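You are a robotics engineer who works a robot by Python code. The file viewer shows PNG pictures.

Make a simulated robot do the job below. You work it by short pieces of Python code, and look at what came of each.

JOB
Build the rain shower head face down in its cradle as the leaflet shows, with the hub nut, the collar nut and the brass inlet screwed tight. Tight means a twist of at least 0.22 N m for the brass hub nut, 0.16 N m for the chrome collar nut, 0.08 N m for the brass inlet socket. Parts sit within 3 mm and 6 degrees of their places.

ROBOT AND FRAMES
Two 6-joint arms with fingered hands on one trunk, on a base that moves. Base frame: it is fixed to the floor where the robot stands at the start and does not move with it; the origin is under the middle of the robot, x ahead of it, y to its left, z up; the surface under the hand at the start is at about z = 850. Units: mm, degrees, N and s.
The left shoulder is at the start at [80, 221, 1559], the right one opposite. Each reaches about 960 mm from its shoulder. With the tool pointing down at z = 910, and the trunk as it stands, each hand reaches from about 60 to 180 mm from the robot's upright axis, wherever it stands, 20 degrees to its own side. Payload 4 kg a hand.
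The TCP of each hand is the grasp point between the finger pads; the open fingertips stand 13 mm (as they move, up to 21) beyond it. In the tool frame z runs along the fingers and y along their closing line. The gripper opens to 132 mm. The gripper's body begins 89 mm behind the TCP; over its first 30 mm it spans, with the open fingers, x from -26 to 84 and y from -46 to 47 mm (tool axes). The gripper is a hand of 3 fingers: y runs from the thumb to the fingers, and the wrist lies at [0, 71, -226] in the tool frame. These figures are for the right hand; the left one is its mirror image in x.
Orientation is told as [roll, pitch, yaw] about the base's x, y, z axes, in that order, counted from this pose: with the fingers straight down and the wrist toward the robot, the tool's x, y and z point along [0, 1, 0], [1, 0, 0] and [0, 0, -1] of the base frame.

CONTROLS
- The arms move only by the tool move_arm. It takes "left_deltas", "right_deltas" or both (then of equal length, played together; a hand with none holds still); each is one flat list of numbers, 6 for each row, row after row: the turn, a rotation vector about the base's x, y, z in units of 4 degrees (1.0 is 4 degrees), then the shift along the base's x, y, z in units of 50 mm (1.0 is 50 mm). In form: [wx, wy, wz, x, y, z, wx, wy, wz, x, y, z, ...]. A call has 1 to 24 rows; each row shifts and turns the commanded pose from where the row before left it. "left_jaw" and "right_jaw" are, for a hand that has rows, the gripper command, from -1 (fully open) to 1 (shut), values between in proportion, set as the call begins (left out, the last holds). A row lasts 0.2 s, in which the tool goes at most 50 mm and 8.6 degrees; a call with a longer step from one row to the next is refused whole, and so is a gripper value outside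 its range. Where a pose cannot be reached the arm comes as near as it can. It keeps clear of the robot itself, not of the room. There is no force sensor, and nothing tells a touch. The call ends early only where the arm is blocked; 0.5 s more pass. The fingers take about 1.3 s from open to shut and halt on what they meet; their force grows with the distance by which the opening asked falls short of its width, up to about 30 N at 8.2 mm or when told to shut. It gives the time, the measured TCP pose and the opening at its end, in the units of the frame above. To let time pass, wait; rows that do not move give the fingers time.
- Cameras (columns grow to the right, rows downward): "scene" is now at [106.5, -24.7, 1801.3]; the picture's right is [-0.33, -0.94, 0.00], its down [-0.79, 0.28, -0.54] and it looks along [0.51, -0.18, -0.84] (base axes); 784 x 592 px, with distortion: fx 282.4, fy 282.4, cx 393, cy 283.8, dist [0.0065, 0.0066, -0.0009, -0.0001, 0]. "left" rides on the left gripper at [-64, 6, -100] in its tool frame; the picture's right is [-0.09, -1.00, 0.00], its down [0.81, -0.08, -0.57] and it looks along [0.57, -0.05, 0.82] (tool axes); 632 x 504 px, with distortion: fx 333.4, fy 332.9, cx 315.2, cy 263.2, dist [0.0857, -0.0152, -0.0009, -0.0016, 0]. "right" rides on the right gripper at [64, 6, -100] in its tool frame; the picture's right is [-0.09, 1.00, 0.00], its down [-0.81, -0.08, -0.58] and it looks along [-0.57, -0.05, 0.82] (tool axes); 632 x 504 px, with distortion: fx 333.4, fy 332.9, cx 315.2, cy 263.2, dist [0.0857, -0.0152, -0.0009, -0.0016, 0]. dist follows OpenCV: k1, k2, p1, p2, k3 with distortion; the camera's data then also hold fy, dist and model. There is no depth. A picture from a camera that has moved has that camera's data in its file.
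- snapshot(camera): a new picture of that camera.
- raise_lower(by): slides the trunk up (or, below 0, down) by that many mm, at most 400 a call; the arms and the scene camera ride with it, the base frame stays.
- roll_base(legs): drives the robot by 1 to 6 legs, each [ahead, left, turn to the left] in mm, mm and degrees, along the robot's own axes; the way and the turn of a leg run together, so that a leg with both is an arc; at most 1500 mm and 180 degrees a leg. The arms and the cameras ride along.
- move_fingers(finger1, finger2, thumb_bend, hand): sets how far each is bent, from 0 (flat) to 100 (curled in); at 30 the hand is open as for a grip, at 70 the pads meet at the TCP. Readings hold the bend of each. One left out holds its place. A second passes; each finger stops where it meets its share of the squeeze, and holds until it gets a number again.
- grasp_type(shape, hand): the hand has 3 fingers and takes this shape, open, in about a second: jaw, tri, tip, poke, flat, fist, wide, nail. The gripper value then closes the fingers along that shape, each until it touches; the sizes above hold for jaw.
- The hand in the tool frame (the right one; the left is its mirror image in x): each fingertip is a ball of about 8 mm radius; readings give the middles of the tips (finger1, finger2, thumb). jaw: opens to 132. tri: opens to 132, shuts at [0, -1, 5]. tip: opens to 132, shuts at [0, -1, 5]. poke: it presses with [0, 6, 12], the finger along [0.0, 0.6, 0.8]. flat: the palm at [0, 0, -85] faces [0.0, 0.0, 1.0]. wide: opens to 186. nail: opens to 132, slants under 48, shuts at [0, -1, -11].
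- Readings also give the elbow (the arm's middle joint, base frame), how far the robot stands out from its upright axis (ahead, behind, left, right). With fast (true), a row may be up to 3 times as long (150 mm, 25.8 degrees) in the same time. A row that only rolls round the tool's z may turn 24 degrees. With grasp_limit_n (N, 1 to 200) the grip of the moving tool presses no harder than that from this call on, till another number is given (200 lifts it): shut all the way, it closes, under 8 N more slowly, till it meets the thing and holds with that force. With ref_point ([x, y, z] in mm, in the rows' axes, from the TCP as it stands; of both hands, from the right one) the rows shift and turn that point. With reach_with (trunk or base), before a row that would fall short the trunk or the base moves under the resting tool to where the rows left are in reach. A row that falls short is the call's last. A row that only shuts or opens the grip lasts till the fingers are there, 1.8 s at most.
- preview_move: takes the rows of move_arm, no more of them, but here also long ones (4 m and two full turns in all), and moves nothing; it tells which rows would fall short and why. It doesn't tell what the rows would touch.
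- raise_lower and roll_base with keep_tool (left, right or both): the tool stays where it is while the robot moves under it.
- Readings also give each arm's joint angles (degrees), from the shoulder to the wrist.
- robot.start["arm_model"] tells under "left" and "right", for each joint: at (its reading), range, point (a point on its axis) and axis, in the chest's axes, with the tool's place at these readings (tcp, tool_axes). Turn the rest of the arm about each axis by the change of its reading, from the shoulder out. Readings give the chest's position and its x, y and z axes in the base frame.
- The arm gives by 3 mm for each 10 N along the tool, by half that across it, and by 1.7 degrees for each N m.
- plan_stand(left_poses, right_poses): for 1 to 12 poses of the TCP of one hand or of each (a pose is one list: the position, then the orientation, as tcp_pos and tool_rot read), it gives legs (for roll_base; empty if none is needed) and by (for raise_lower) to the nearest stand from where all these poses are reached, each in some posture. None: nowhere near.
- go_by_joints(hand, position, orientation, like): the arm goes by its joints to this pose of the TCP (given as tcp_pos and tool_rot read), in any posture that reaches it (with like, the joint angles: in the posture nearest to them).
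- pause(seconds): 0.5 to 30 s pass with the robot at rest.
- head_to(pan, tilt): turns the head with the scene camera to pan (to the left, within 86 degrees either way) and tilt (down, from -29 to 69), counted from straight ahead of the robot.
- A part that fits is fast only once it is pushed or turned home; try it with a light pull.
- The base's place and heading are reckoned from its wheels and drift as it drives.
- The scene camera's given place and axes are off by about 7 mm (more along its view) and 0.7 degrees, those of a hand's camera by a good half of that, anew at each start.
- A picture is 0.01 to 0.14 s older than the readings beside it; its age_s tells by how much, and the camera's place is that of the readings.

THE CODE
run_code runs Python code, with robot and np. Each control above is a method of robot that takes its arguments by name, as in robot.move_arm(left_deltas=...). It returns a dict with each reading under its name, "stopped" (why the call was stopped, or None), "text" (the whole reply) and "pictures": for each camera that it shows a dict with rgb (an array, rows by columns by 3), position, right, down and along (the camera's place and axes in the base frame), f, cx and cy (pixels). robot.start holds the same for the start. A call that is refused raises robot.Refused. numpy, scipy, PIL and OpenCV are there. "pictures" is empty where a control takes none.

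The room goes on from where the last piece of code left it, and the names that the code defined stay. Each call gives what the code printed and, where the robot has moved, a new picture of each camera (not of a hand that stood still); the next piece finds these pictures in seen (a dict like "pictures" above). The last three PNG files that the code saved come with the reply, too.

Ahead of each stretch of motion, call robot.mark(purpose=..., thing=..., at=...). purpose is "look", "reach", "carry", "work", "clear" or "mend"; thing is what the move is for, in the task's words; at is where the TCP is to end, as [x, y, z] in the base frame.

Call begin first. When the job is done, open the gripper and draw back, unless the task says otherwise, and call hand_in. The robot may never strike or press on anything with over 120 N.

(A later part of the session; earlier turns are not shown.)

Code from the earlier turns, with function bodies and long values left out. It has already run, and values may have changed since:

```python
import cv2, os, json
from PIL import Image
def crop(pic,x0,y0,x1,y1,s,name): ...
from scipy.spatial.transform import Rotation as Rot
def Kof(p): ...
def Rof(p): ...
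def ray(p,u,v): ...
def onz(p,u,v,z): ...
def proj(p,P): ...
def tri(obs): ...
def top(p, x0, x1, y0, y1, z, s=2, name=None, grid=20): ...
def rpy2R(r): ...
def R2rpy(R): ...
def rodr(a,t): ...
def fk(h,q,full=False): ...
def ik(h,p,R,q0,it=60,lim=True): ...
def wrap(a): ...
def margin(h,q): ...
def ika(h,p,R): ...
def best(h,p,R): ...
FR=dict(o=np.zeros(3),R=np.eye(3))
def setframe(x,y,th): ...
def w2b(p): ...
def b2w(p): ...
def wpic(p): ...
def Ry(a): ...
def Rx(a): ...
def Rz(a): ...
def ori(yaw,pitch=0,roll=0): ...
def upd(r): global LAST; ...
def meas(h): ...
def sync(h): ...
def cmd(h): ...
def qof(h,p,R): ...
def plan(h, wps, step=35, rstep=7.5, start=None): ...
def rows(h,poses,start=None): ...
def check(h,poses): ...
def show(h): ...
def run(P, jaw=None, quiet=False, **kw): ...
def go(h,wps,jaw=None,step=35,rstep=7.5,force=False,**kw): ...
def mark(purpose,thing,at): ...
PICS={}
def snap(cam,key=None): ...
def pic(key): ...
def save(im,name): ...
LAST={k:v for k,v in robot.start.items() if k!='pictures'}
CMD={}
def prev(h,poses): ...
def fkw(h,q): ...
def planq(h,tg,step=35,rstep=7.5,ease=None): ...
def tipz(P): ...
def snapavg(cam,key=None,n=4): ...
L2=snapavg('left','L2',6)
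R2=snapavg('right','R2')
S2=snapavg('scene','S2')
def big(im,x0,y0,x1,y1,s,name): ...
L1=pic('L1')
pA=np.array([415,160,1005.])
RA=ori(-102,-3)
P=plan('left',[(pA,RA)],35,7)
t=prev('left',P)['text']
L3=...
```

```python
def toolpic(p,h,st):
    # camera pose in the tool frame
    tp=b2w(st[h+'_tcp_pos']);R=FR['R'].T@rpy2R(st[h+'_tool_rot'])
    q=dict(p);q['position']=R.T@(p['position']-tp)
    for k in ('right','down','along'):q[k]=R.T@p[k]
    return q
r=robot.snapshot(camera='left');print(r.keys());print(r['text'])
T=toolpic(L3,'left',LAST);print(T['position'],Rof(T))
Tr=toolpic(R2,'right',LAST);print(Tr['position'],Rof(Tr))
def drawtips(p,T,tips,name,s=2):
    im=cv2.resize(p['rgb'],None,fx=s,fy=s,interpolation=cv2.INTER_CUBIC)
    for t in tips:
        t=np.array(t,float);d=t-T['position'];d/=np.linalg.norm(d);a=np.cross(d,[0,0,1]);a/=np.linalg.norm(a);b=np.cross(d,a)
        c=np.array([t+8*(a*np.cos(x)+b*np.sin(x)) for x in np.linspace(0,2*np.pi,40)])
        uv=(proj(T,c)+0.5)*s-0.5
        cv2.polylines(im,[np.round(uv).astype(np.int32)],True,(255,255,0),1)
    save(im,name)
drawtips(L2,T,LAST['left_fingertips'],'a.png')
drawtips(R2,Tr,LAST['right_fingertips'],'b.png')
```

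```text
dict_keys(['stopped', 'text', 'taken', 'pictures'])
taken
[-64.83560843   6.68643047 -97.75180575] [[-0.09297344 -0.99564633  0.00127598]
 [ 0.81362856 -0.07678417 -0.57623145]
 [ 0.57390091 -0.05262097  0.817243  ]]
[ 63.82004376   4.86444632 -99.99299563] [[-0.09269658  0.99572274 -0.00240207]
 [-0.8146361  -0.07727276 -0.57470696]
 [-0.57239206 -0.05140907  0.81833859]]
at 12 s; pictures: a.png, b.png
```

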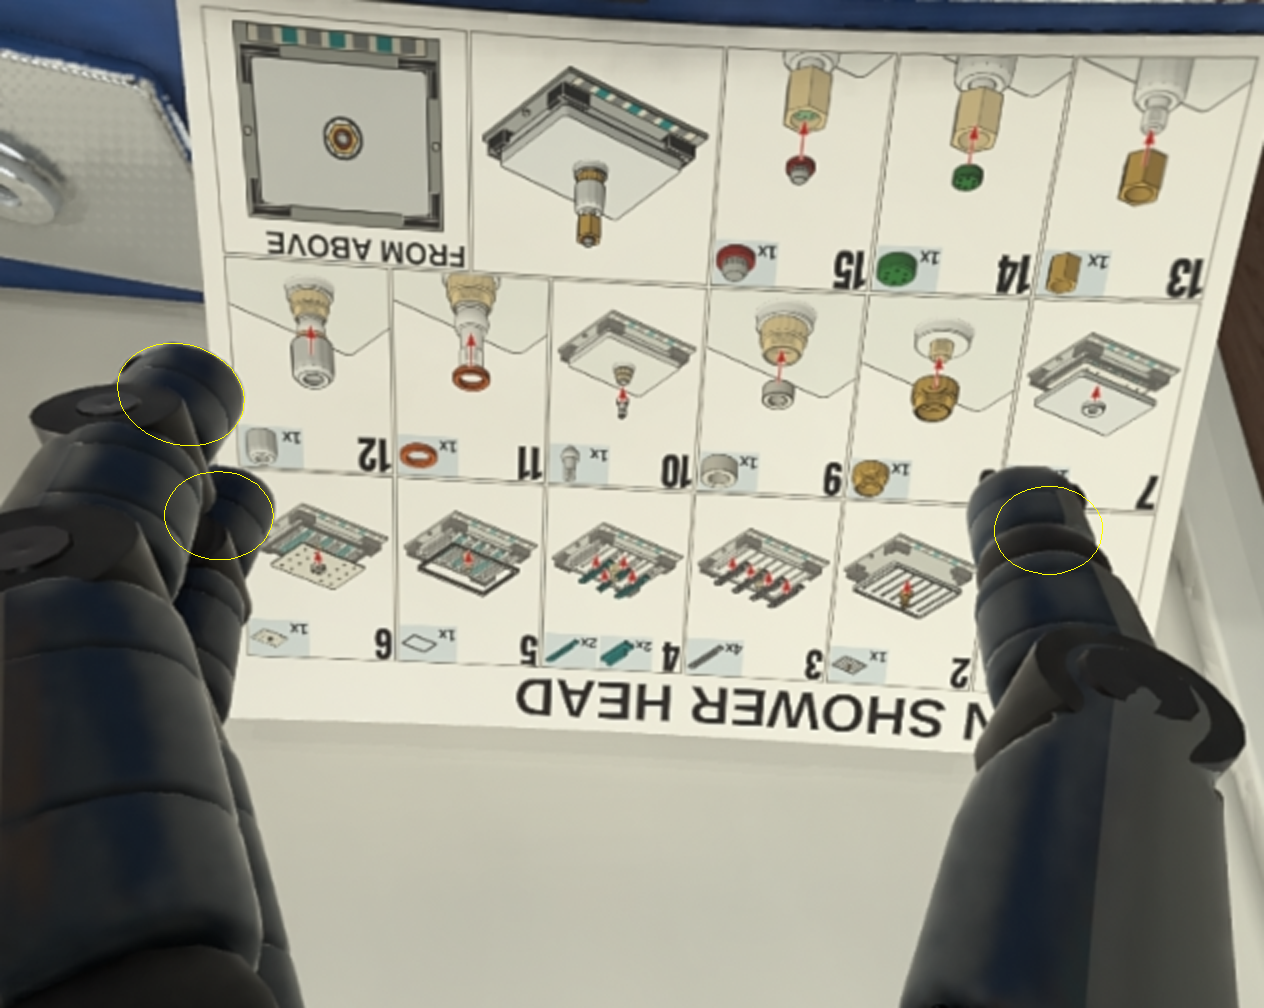

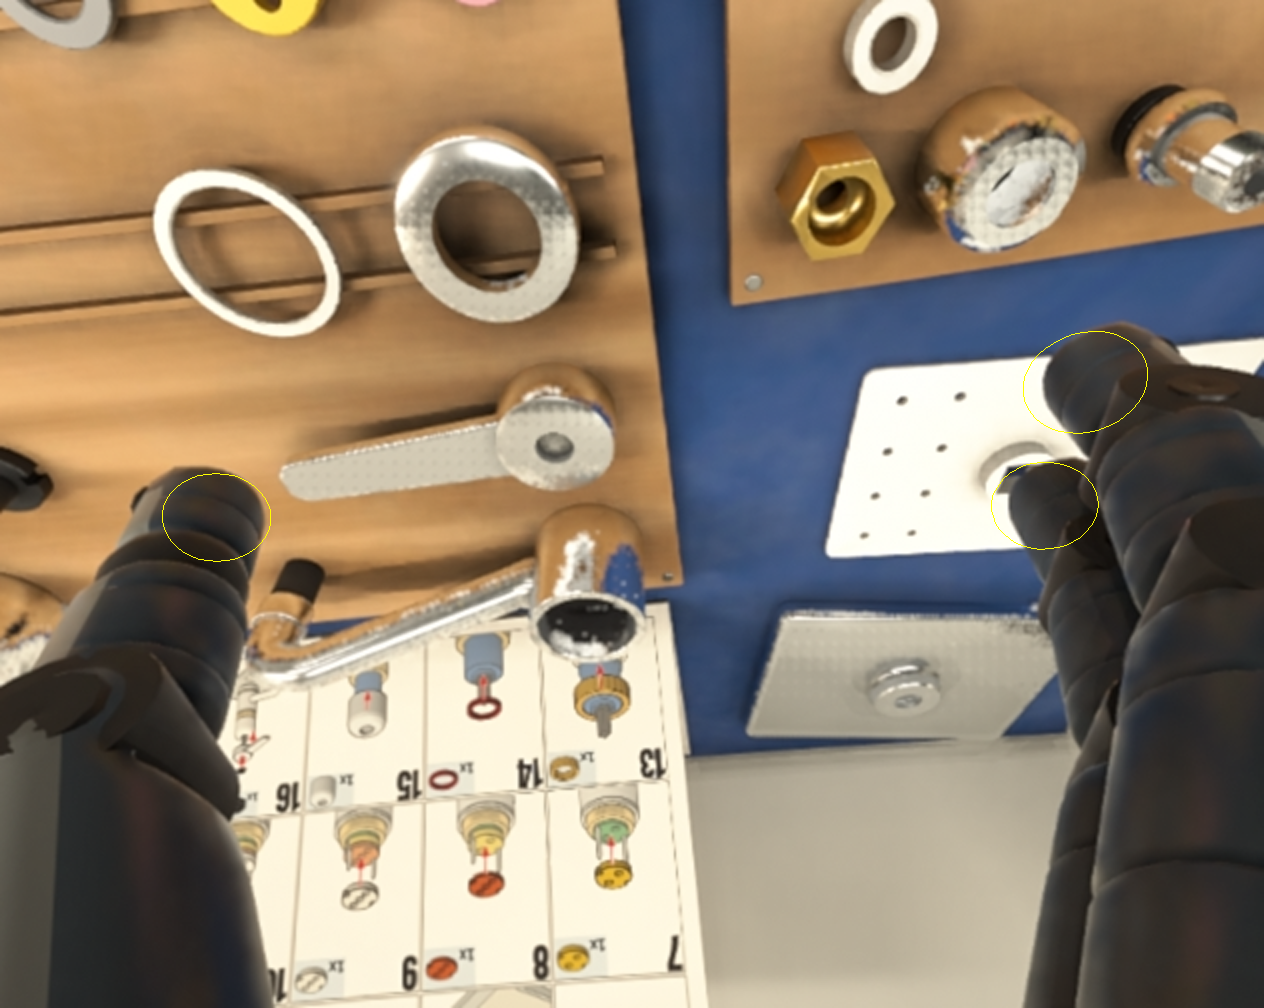

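```python
h2='''
def mkmount(s):
    a=np.array([-0.573*s,-0.0525,0.8178]);a/=np.linalg.norm(a)
    r=np.array([-0.0923,0.9957*s,0.]);r-=a*(r@a);r/=np.linalg.norm(r)
    return np.array([64.*s,6,-100]),np.array([r,np.cross(a,r),a])
MOUNT={'right':mkmount(1),'left':mkmount(-1)}
CAL={'left':np.zeros(6),'right':np.zeros(6),'scene':np.zeros(6)}
def rawpic(p):
    q=dict(p);q['position']=b2w(p['position'])
    Rc=Rot.from_matrix(np.array([FR['R'].T@np.asarray(p[k],float) for k in ('right','down','along')])).as_matrix()
    q['right'],q['down'],q['along']=Rc
    return q
def calpic(q,c):
    q=dict(q);Rc=Rof(q);q['position']=q['position']+Rc.T@c[:3]
    q['right'],q['down'],q['along']=Rot.from_rotvec(np.radians(c[3:6])).as_matrix()@Rc
    return q
def toolof(p,h):
    q=rawpic(p);R=Rof(q).T@MOUNT[h][1];return q['position']-R@MOUNT[h][0],R
def wpic(p):
    cam=p.get('cam');q=rawpic(p)
    if cam in MOUNT: q['tool']=toolof(p,cam)
    return calpic(q,CAL[cam]) if cam else q
def snapavg(cam,key=None,n=3):
    ps=[robot.snapshot(camera=cam)['pictures'][cam] for i in range(n)]
    p=dict(ps[-1]);p['rgb']=np.mean([q['rgb'].astype(float) for q in ps],0).round().astype(np.uint8);p['cam']=cam
    if cam in MOUNT: p['tips']=LAST[cam+'_fingertips'];p['read']=(LAST[cam+'_tcp_pos'],LAST[cam+'_tool_rot']);p['cmd']=CMD[cam]
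    if key:PICS[key]=p
    return wpic(p)
def look(h,key=None,n=3):
    q=snapavg(h,key,n);p,R=q['tool'];pc,Rc=cmd(h)
    print(h,'cam-tcp',p.round(2),R2rpy(R).round(2),'err',(p-pc).round(2),np.degrees(Rot.from_matrix(R@Rc.T).as_rotvec()).round(2),'tips',LAST[h+'_fingertips'])
    return q
def synccam(h):
    p,R=snapavg(h,None,1)['tool'];CMD[h]=(w2b(p),FR['R']@R)
def jw(w): return float(np.clip(1-2*w/132.,-1,1))
'''
exec(h2)
for k in PICS: PICS[k]['cam']={'S':'scene','L':'left','R':'right'}[k[0]]
for k in ('L1','L2','L3','R0','R1','R2'):
    p,R=pic(k)['tool'];print(k,p.round(2),R2rpy(R).round(2))
pB=np.array([555,256,950.])
mark('reach','face plate',pB)
r=upd(robot.raise_lower(by=25));print(r['chest position'],r['trunk travel left (down, up)'])
synccam('left');synccam('right');print(cmd('left')[0],cmd('right')[0])
go('left',[(pB,ori(-88.5))],jaw=jw(56),step=30)
L4=look('left','L4')
top(L4,480,690,140,380,853,5,'a.png',20)
```

```text
L1 [ 197.95   61.93 1085.65] [ 35.07   0.17 -43.8 ]
L2 [ 595.52  109.34 1085.98] [ 3.494e+01  1.000e-02 -9.162e+01]
L3 [ 413.77  160.98 1005.27] [   3.16    0.76 -101.74]
R0 [ 455.48 -168.58  941.78] [1.100e-01 2.000e-02 4.636e+01]
R1 [ 430.62 -355.24 1012.51] [-10.14  -0.2  136.45]
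R2 [ 442.89 -342.98 1012.25] [-9.96 -0.22 88.67]
[410.7, 222.2, 1582.6] [-836.0, 4.0]
[ 413.89296642  160.09124322 1029.24856561] [ 441.33920004 -341.76197841 1038.12236725]
left t 15.2 tcp [553.8 256.8 953.2] rpy [ -0.5  -0.1 -88.7] err [-1.2  0.8  3.2] [-0.1  0.5 -0.2] w 54.6 bend [54.0, 54.0, 54.0] stop None
left cam-tcp [554.79 256.07 951.35] [ -0.3   -0.2  -88.82] err [-0.21  0.07  1.35] [-0.2   0.29 -0.32] tips [[-11.6, 34.8, 4.2], [12.2, 35.7, 4.6], [0.1, -35.8, 3.9]]
at 15 s; pictures: scene, right, left, a.png
```

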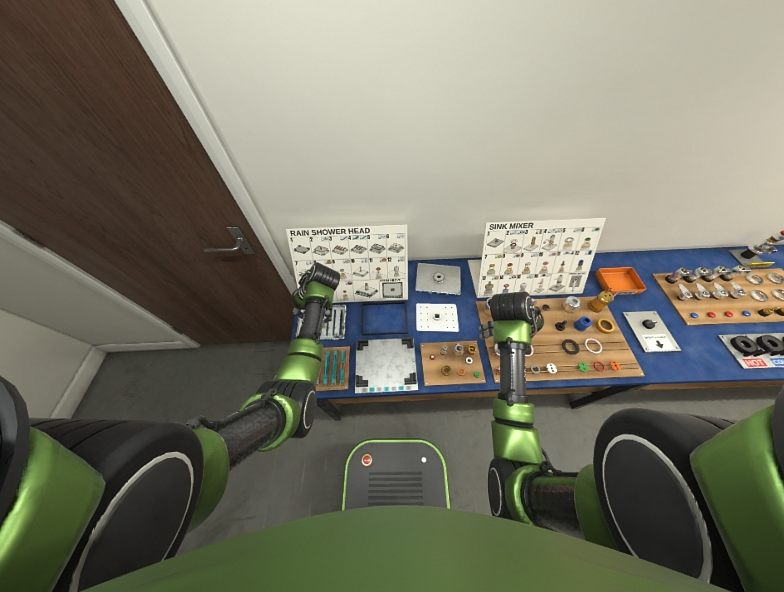

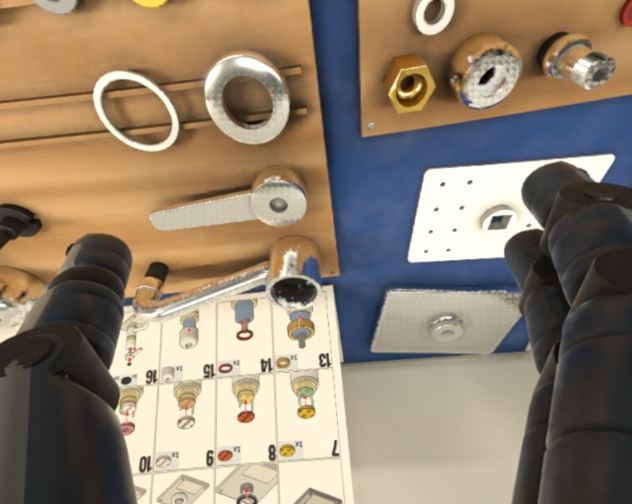

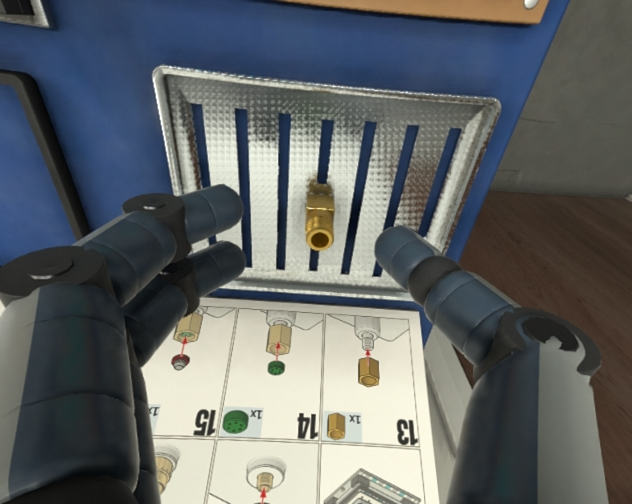

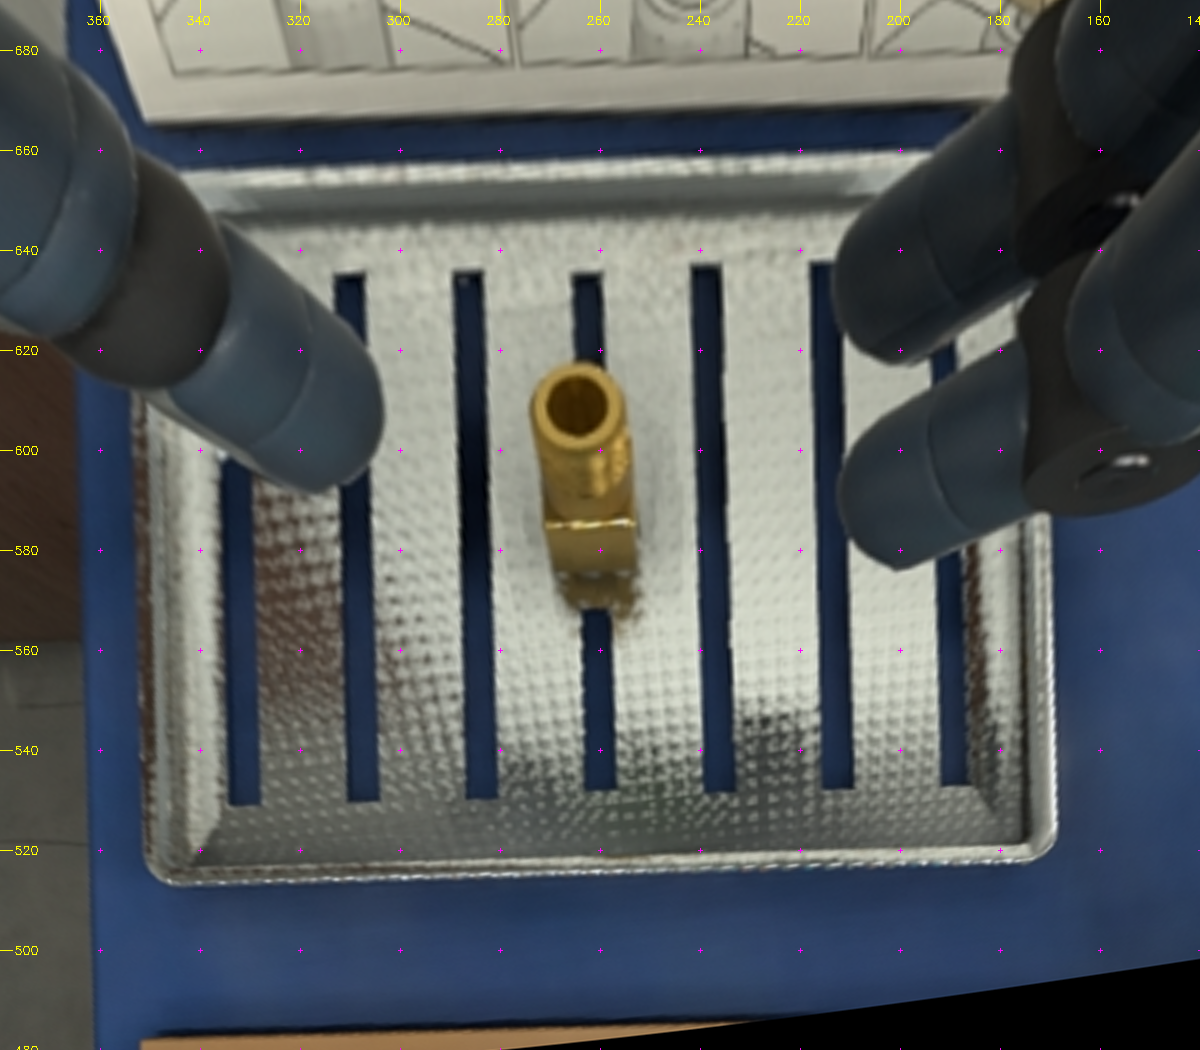

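```python
from scipy.optimize import least_squares
def rect(p,O,A,B,w,h,s):
    a=np.arange(0,w,1/s);b=np.arange(0,h,1/s);Bb,Aa=np.meshgrid(b,a,indexing='ij')
    uv=proj(p,O+Aa[...,None]*A+Bb[...,None]*B).astype(np.float32)
    return cv2.remap(p['rgb'],uv[...,0],uv[...,1],cv2.INTER_CUBIC),uv
def planematch(keys,O,A,B,w,h,s=2,half=14,srch=16,thr=0.85,maxn=150,minbright=0):
    rs=[rect(pic(k),O,A,B,w,h,s) for k in keys]
    gs=[cv2.GaussianBlur(cv2.cvtColor(r[0],cv2.COLOR_RGB2GRAY),(0,0),1.0).astype(np.float32) for r in rs]
    pts=cv2.goodFeaturesToTrack(gs[0],maxn,0.03,12,blockSize=9).reshape(-1,2).astype(int)
    out=[]
    for x,y in pts:
        m=half+srch
        if x<m or y<m or x>=gs[0].shape[1]-m-1 or y>=gs[0].shape[0]-m-1: continue
        t=gs[0][y-half:y+half+1,x-half:x+half+1]
        if np.median(t)<minbright or np.percentile(t,3)<3: continue
        tr={keys[0]:tuple(rs[0][1][y,x])}
        for k,g,r in zip(keys[1:],gs[1:],rs[1:]):
            c=cv2.matchTemplate(g[y-m:y+m+1,x-m:x+m+1],t,cv2.TM_CCOEFF_NORMED)
            j,i=np.unravel_index(c.argmax(),c.shape)
            if c[j,i]<thr or min(i,j)==0 or max(i,j)==2*srch: continue
            dx=0.5*(c[j,i-1]-c[j,i+1])/(c[j,i-1]-2*c[j,i]+c[j,i+1]);dy=0.5*(c[j-1,i]-c[j+1,i])/(c[j-1,i]-2*c[j,i]+c[j+1,i])
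            P=O+(x+i-srch+dx)/s*A+(y+j-srch+dy)/s*B
            uv=proj(pic(k),P)
            if 3<uv[0]<628 and 3<uv[1]<500: tr[k]=tuple(uv)
        if len(tr)>1: out.append(tr)
    return out,[r[0] for r in rs]
Rb=Rz(1.6)
LB=Rb@np.array([-0.5,0,-0.866]);LA=Rb@np.array([0,-1.,0]);LO=np.array([661,352,853.])-LB*300
tr1,ims=planematch(['L2','L3','L4'],LO,LA,LB,420,300,2,srch=24,minbright=110)
print(len(tr1),sum(len(t)==3 for t in tr1))
save(np.vstack([cv2.resize(i,None,fx=.7,fy=.7) for i in ims]),'a.png')
def bundle(cam,tracks,extra=None,sp=0.4,sr=0.1,verbose=True):
    keys=sorted({k for t in tracks for k in t});raw={k:rawpic(PICS[k]) for k in keys}
    X0=np.array([tri([(pic(k),*uv) for k,uv in t.items()])[0] for t in tracks])
    idx={k:[i for i,t in enumerate(tracks) if k in t] for k in keys};obs={k:np.array([tracks[i][k] for i in idx[k]]) for k in keys}
    nk=len(keys)
    def f(x):
        c=x[:6];E=x[6:6+6*nk].reshape(nk,6);X=x[6+6*nk:].reshape(-1,3)
        r=[c[:3]/3,c[3:]/0.35,(E[:,:3]/sp).ravel(),(E[:,3:]/sr).ravel()]
        for j,k in enumerate(keys):
            e=(proj(calpic(raw[k],c+E[j]),X[idx[k]])-obs[k]).ravel()/0.4
            r.append(np.sign(e)*np.sqrt(2*np.log1p(e*e/4)*2))
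        if extra: r.append(extra(c))
        return np.concatenate(r)
    s=least_squares(f,np.r_[CAL[cam],np.zeros(6*nk),X0.ravel()],max_nfev=40)
    cov=np.linalg.pinv(s.jac.T@s.jac)
    if verbose:
        print('cal',s.x[:6].round(2),'sd',np.sqrt(np.diag(cov)[:6]).round(2),'rms',np.sqrt(np.mean(s.fun**2)).round(2))
        for j,k in enumerate(keys):print(' ',k,len(idx[k]),s.x[6+6*j:12+6*j].round(2))
    return s.x[:6],s.x[6+6*nk:].reshape(-1,3)
c,X=bundle('left',tr1)
big(L3['rgb'],330,200,570,350,5,'b.png');big(L4['rgb'],140,50,510,310,3.5,'c.png')
```

```text
39 13
cal [-0.11  1.39 -2.37  0.26  0.2  -0.48] sd [2.76 1.16 1.57 0.26 0.2  0.19] rms 0.18
  L2 39 [ 0.1  -0.08 -0.03 -0.03 -0.04 -0.06]
  L3 35 [-0.09  0.1  -0.13  0.06  0.04 -0.03]
  L4 17 [-0.01  0.01  0.12 -0.01  0.02  0.04]
at 15 s; pictures: a.png, b.png, c.png
```

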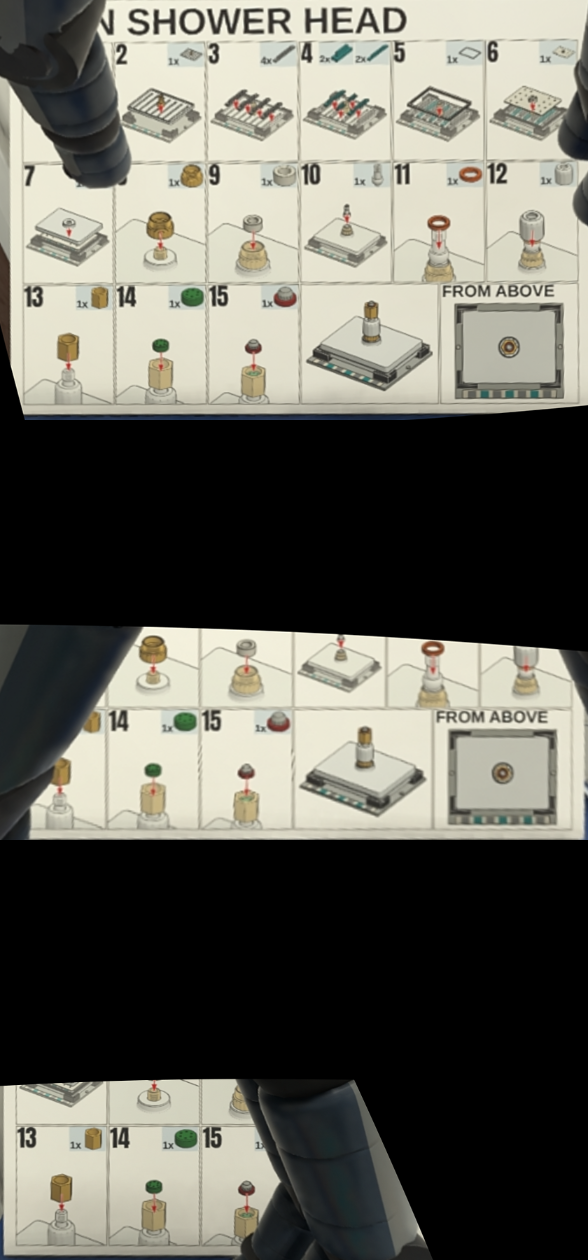

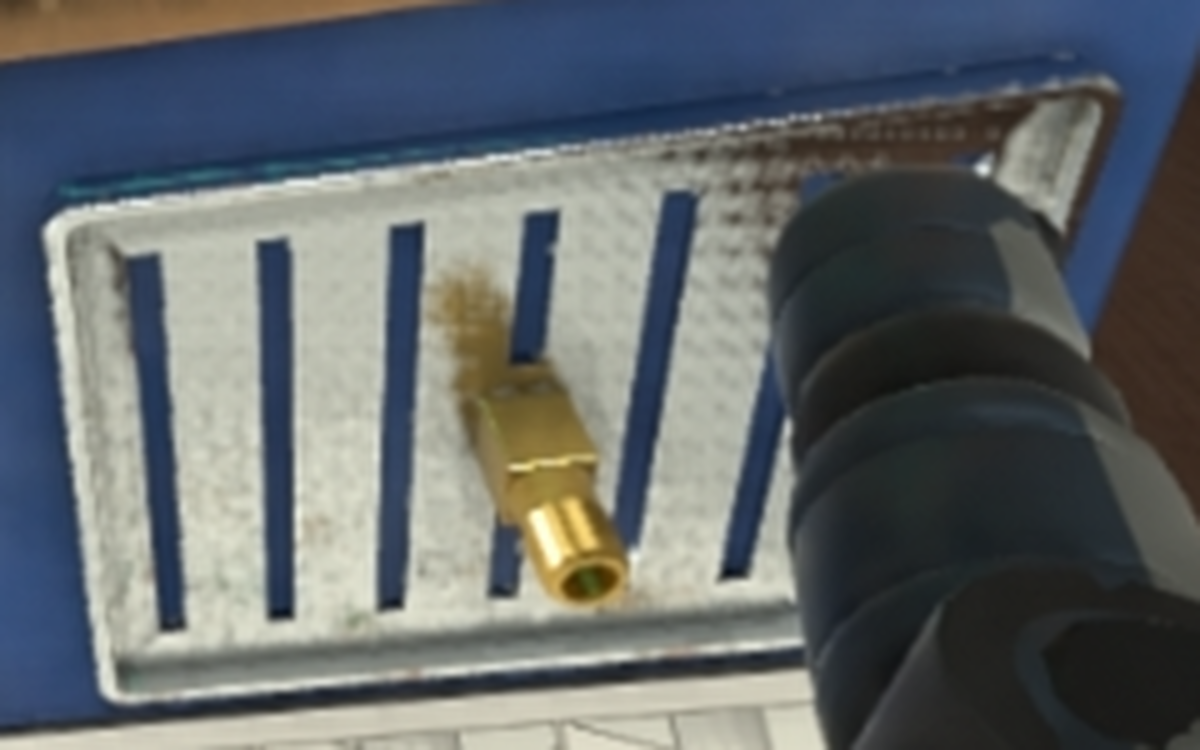

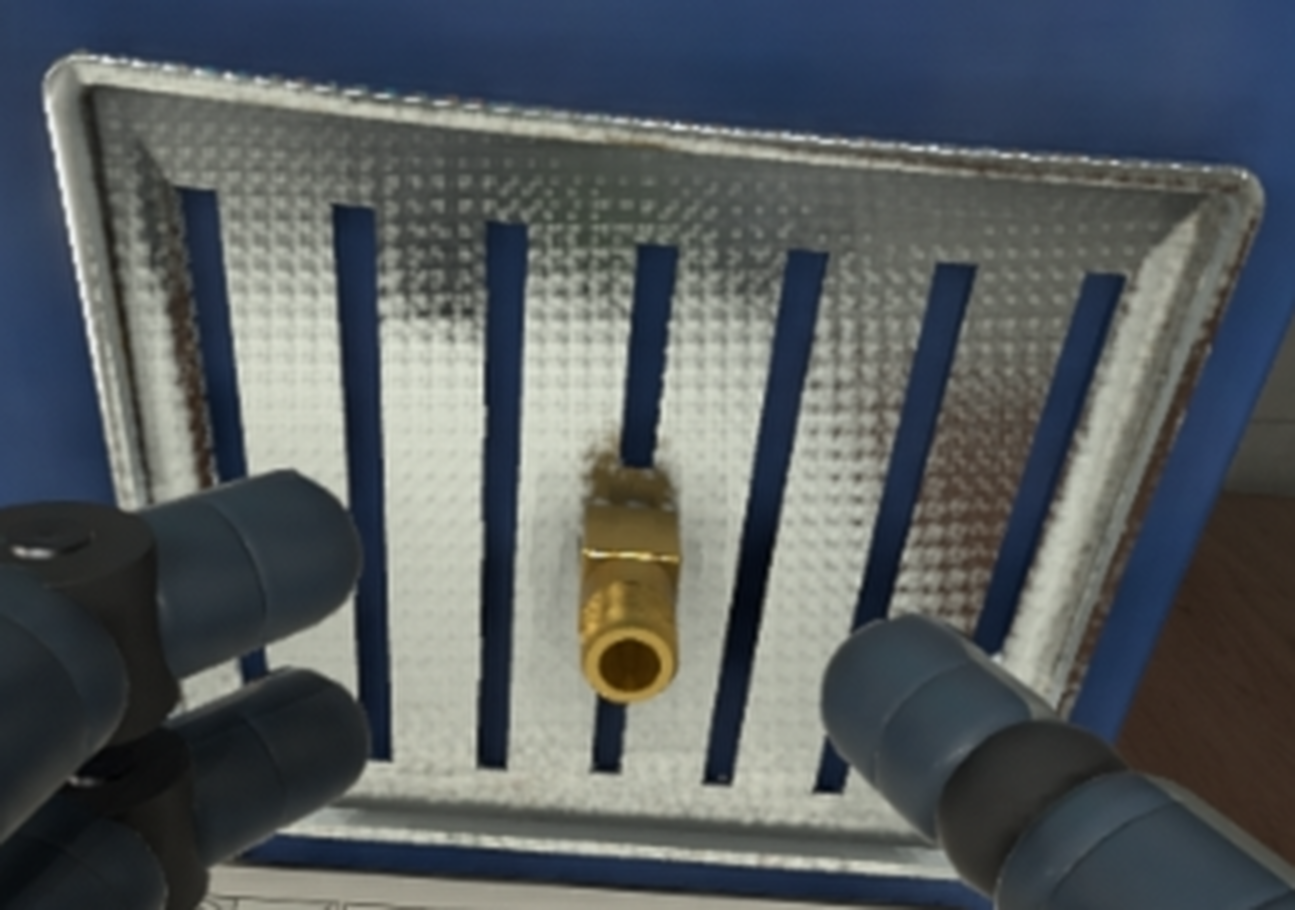

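```python
def uncrop(x0,y0,s): return lambda u,v:((u+.5)/s-.5+x0,(v+.5)/s-.5+y0)
a=uncrop(330,200,5);b=uncrop(140,50,3.5)
pk=[((143,254),(197,187)),((274,239),(354,206)),((408,224),(507,223)),((542,211),(657,244)),((680,192),(808,251)),
    ((280,620),(376,761)),((390,609),(493,770)),((502,598),(606,773)),((734,580),(828,793)),
    ((587,579),(630,664)),((510,468),(587,551)),((595,459),(678,559)),((480,402),(586,504)),((563,393),(673,511))]
tr2=[{'L3':a(*u),'L4':b(*v)} for u,v in pk]
c,X=bundle('left',tr1+tr2);print(X[-len(tr2):].round(1))
CAL['left']=c
def camintool(p):
    tp,R=p['tool'];q=dict(p);q['position']=R.T@(p['position']-tp)
    for k in ('right','down','along'):q[k]=R.T@p[k]
    return q
L4=pic('L4');T=camintool(L4);print(T['position'])
drawtips(L4,T,L4['tips'],'a.png',3)
im=np.array(Image.open('a.png'));save(im[450:1050,300:1500],'a.png')
```

```text
cal [-0.57  1.35 -2.35  0.22  0.13 -0.46] sd [2.71 1.13 1.56 0.26 0.18 0.19] rms 0.21
  L2 39 [ 0.11 -0.06 -0.03 -0.02 -0.04 -0.07]
  L3 49 [-0.05  0.06 -0.15  0.06  0.05 -0.05]
  L4 31 [-0.07  0.02  0.14 -0.03 -0.    0.08]
[[533.6 187.7 852.5]
 [533.1 211.7 853.1]
 [532.5 235.7 853.9]
 [533.  259.5 853.6]
 [531.6 283.5 854. ]
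 [640.2 213.4 853.4]
 [640.7 238.  852.3]
 [637.9 261.9 853.8]
 [637.4 309.8 854.6]
 [585.7 260.7 895.6]
 [577.4 252.6 874. ]
 [577.3 268.1 873.7]
 [577.  252.  855.4]
 [576.7 267.9 855.4]]
[ -64.19743587    6.58564126 -102.69880958]
at 15 s; pictures: a.png
```

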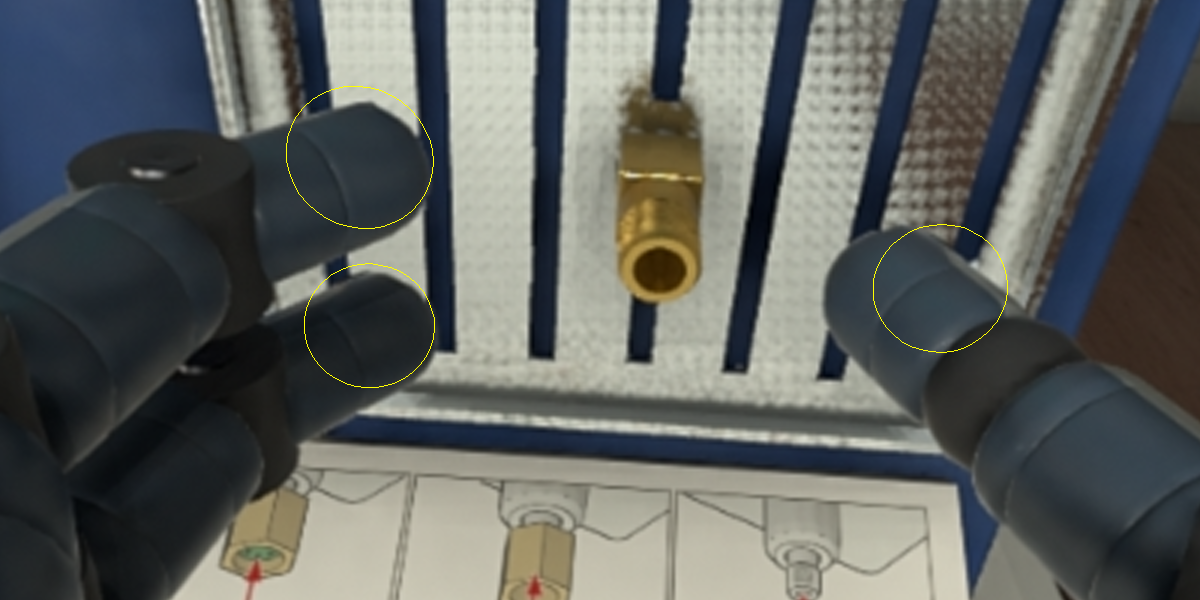

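```python
CAL['left'][0]+=2.0
L3=pic('L3');print(L3['position'])
top(L3,325,525,-90,140,854,6,'a.png',20)
big(L3['rgb'],130,0,310,260,5,'b.png')
big(PICS['L1']['rgb'],110,0,290,170,6,'c.png')
```

```text
[ 344.07959358  169.43538332 1104.19102875]
at 15 s; pictures: a.png, b.png, c.png
```

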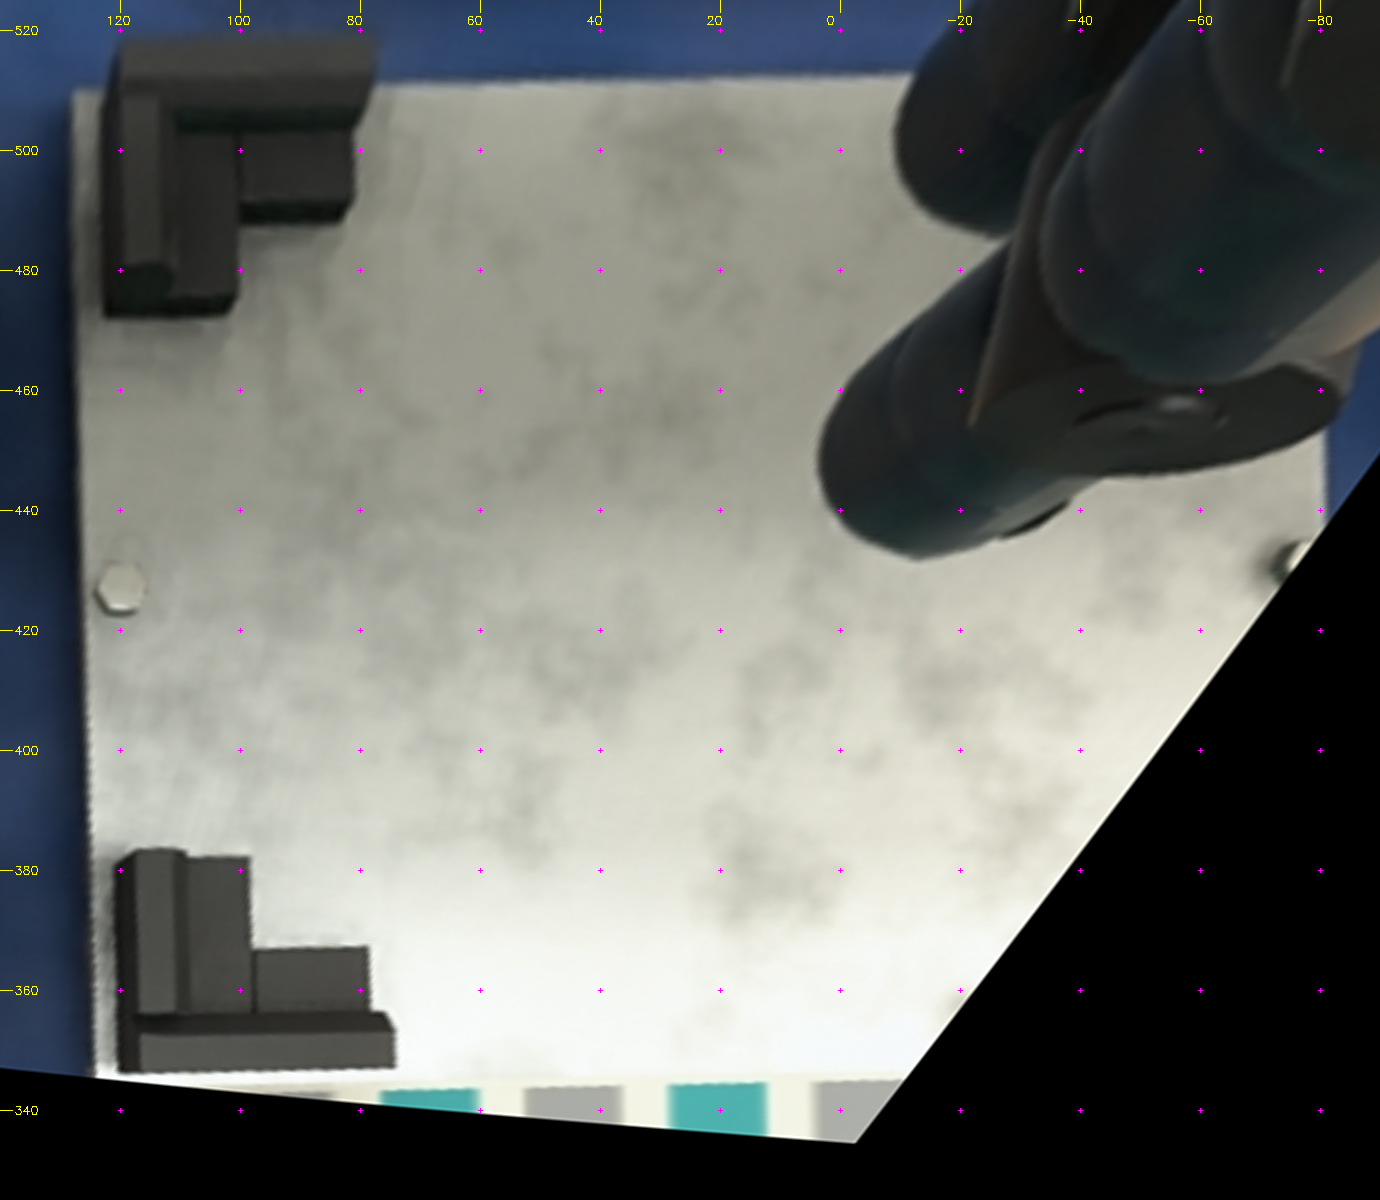

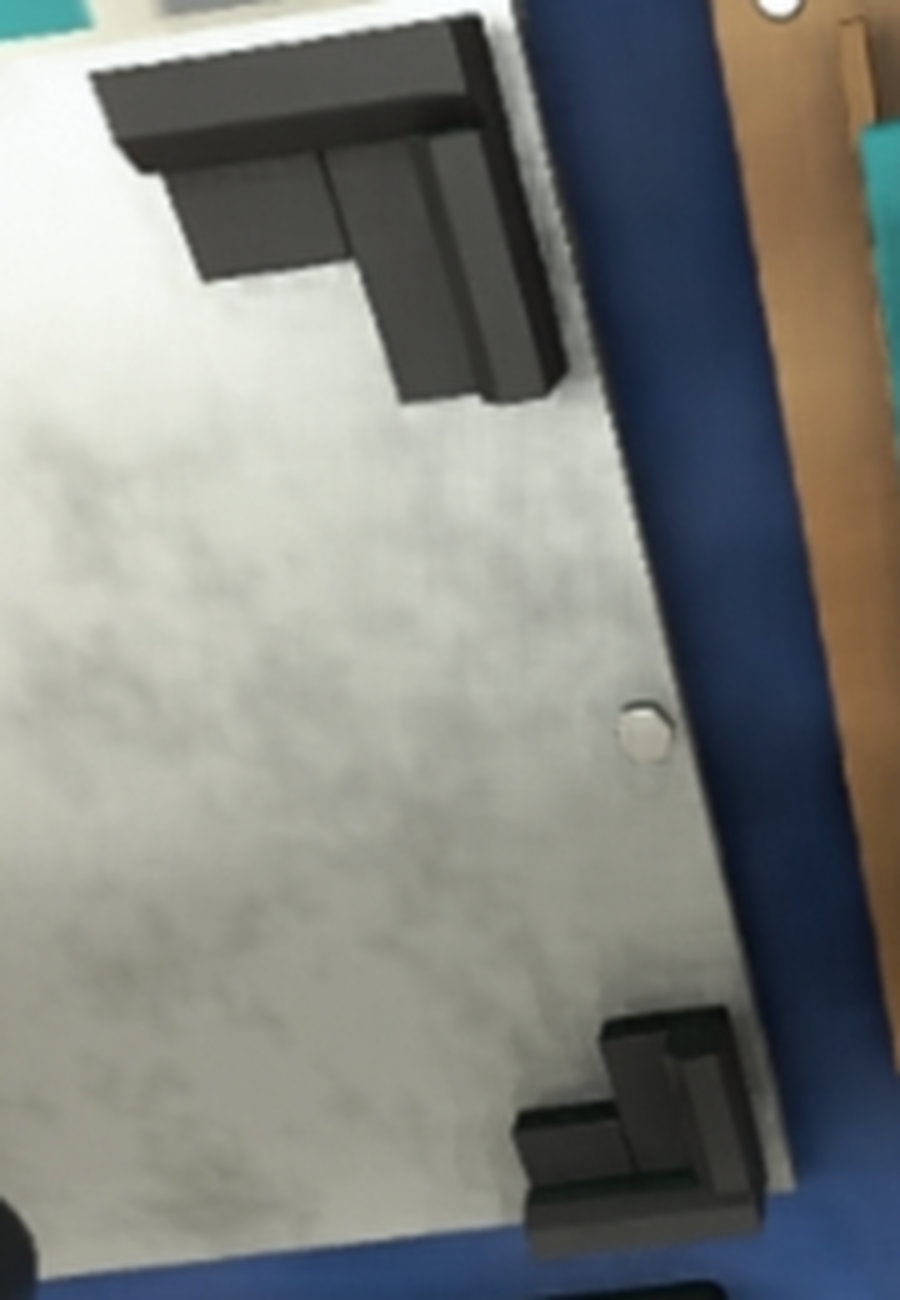

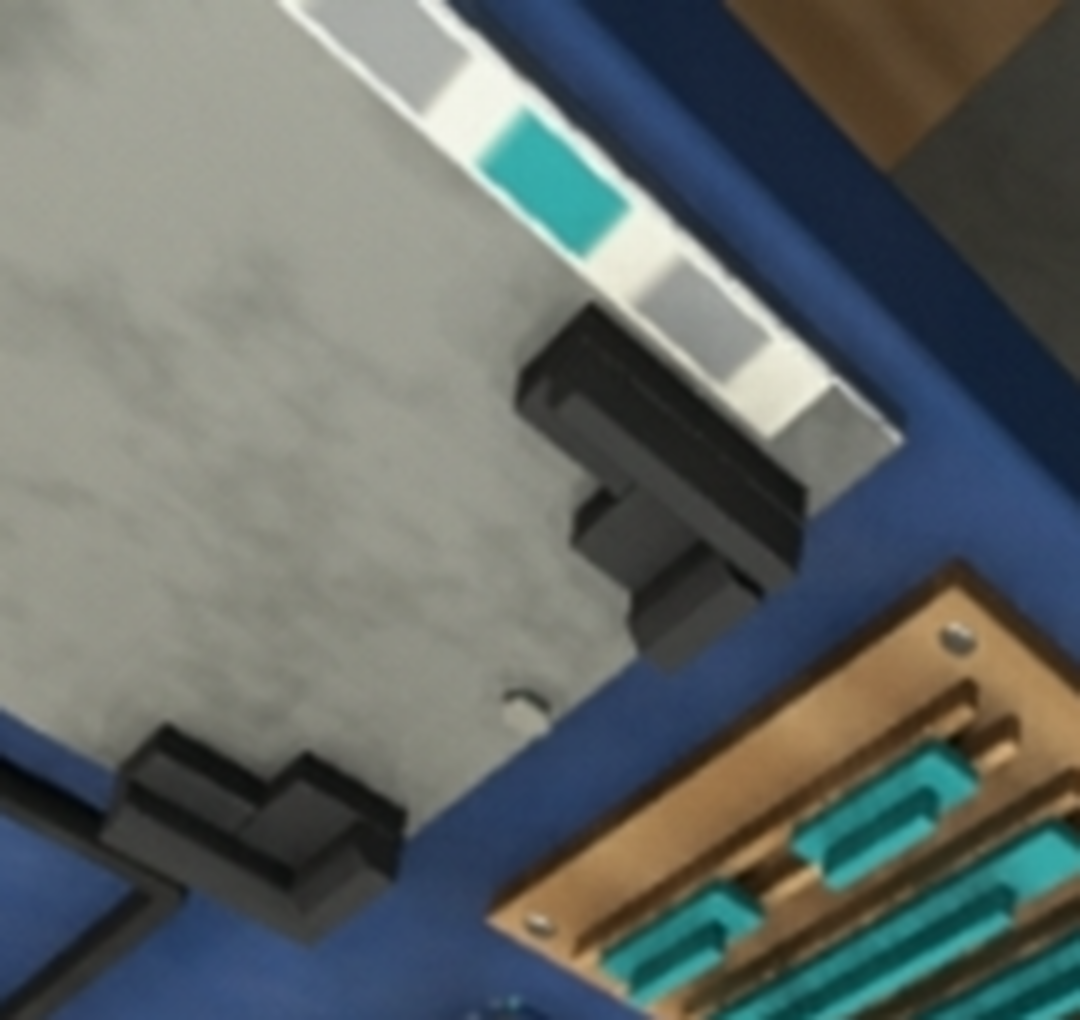

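```python
g=np.array([585.5,262.5,871.5])
mark('reach','face plate',g)
go('left',[(g+[0,0,40],ori(-88.4),25),(g,None,15)],jaw=jw(44))
L5=look('left','L5')
print(onz(L5,0,0,0) is None)
def grip(h,v,**kw): return run({h:[cmd(h)]},{h:v},**kw)
top(L5,520,660,190,340,874,6,'a.png',10)
```

```text
left t 16.7 tcp [585.9 263.4 873.1] rpy [ -0.3  -0.1 -88.9] err [0.4 0.9 1.6] [-0.1  0.3 -0.5] w 42.8 bend [57.0, 57.0, 57.0] stop None
left cam-tcp [585.76 263.25 871.28] [ -0.36  -0.12 -88.76] err [ 0.26  0.75 -0.22] [-0.13  0.36 -0.36] tips [[-12.1, 29.5, 5.5], [11.9, 30.1, 5.5], [-0.4, -31.0, 3.7]]
False
at 17 s; pictures: scene, left, a.png
```

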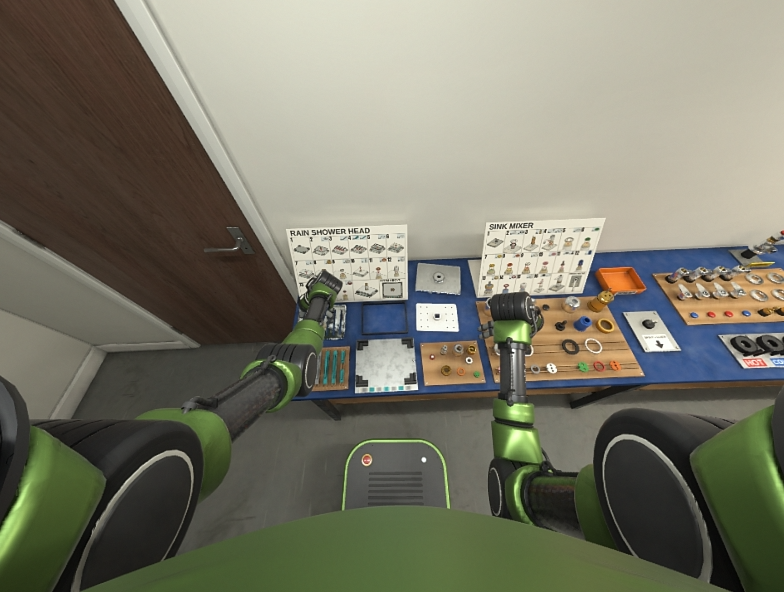

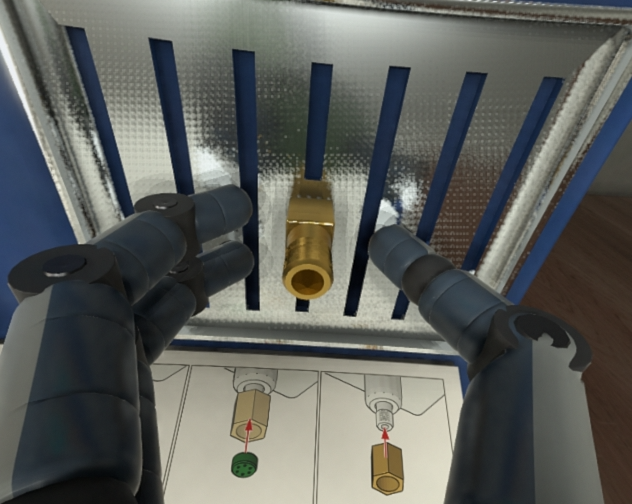

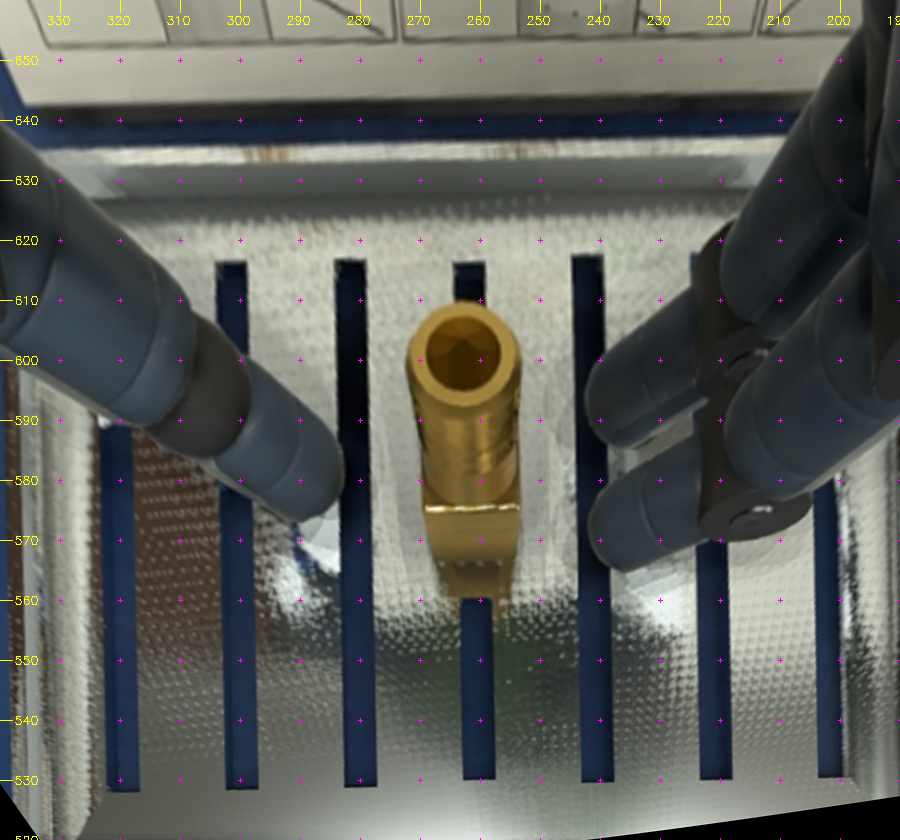

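```python
tr1,ims=planematch(['L2','L3','L4','L5'],LO,LA,LB,420,300,2,srch=24,minbright=110)
tr1b,ims=planematch(['L4','L3','L5'],LO,LA,LB,420,300,2,srch=24,minbright=110)
def fromtop(p,x1,y1,z,s): return lambda c,r: tuple(proj(p,np.array([x1-r/s,y1-c/s,z])))
f=fromtop(L5,660,340,874,6)
add={0:(834,778),1:(716,779),2:(598,781),3:(479,780),4:(361,786),6:(587,255),7:(469,261),8:(231,261),9:(463,353),10:(517,507),11:(425,508),12:(515,560),13:(431,561)}
add={1:(716,779),2:(598,781),3:(479,780),4:(361,786),6:(587,255),7:(469,261),8:(231,261),9:(463,353),10:(517,507),11:(425,508),12:(515,560),13:(431,561)}
for i,v in add.items(): tr2[i]['L5']=f(*v)
TRL=tr1+tr1b+tr2
def priorL(c): return np.array([(c[0]-1.5)/1.0])
c,X=bundle('left',TRL,priorL);print(X[-len(tr2):].round(1))
```

```text
cal [ 1.1   1.03 -3.01  0.09  0.23 -0.37] sd [0.93 1.03 1.44 0.19 0.14 0.16] rms 0.37
  L2 37 [ 0.17 -0.09  0.   -0.02 -0.06 -0.04]
  L3 90 [-0.14 -0.03 -0.3   0.03  0.11 -0.03]
  L4 71 [-0.31 -0.23  0.46 -0.14 -0.    0.08]
  L5 30 [ 0.23  0.37 -0.21  0.14 -0.03 -0.04]
[[532.  188.5 852.5]
 [531.5 212.5 853.2]
 [531.  236.4 853.5]
 [531.3 260.4 853.5]
 [530.  284.3 853.4]
 [638.6 214.3 852.8]
 [638.4 238.5 852.5]
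 [636.  262.5 853.6]
 [636.1 310.6 853.5]
 [584.1 261.5 895.7]
 [575.8 253.5 873.5]
 [575.8 269.  873.2]
 [575.3 253.1 854.6]
 [575.1 268.8 854.8]]
at 17 s; pictures: none, as the robot has not moved
```

```python
CAL['left']=c
p,R=cmd('left');p=p+[-2,-1.5,0]
run({'left':[(p,R)]*5},{'left':1},grasp_limit_n=25)
L6=look('left','L6')
top(L6,520,660,190,340,874,6,'a.png',10)
```

```text
left t 19.0 tcp [584.8 261.9 873.3] rpy [ -0.3  -0.2 -88.9] err [1.3 0.9 1.8] [-0.2  0.3 -0.5] w 12.1 bend [67.0, 68.0, 66.0] stop None
left cam-tcp [583.74 261.4  873.08] [ -0.28  -0.1  -88.7 ] err [0.24 0.4  1.58] [-0.1   0.28 -0.3 ] tips [[-11.3, 13.0, 4.5], [12.0, 11.3, 4.6], [0.0, -15.6, 2.8]]
at 19 s; pictures: scene, left, a.png
```

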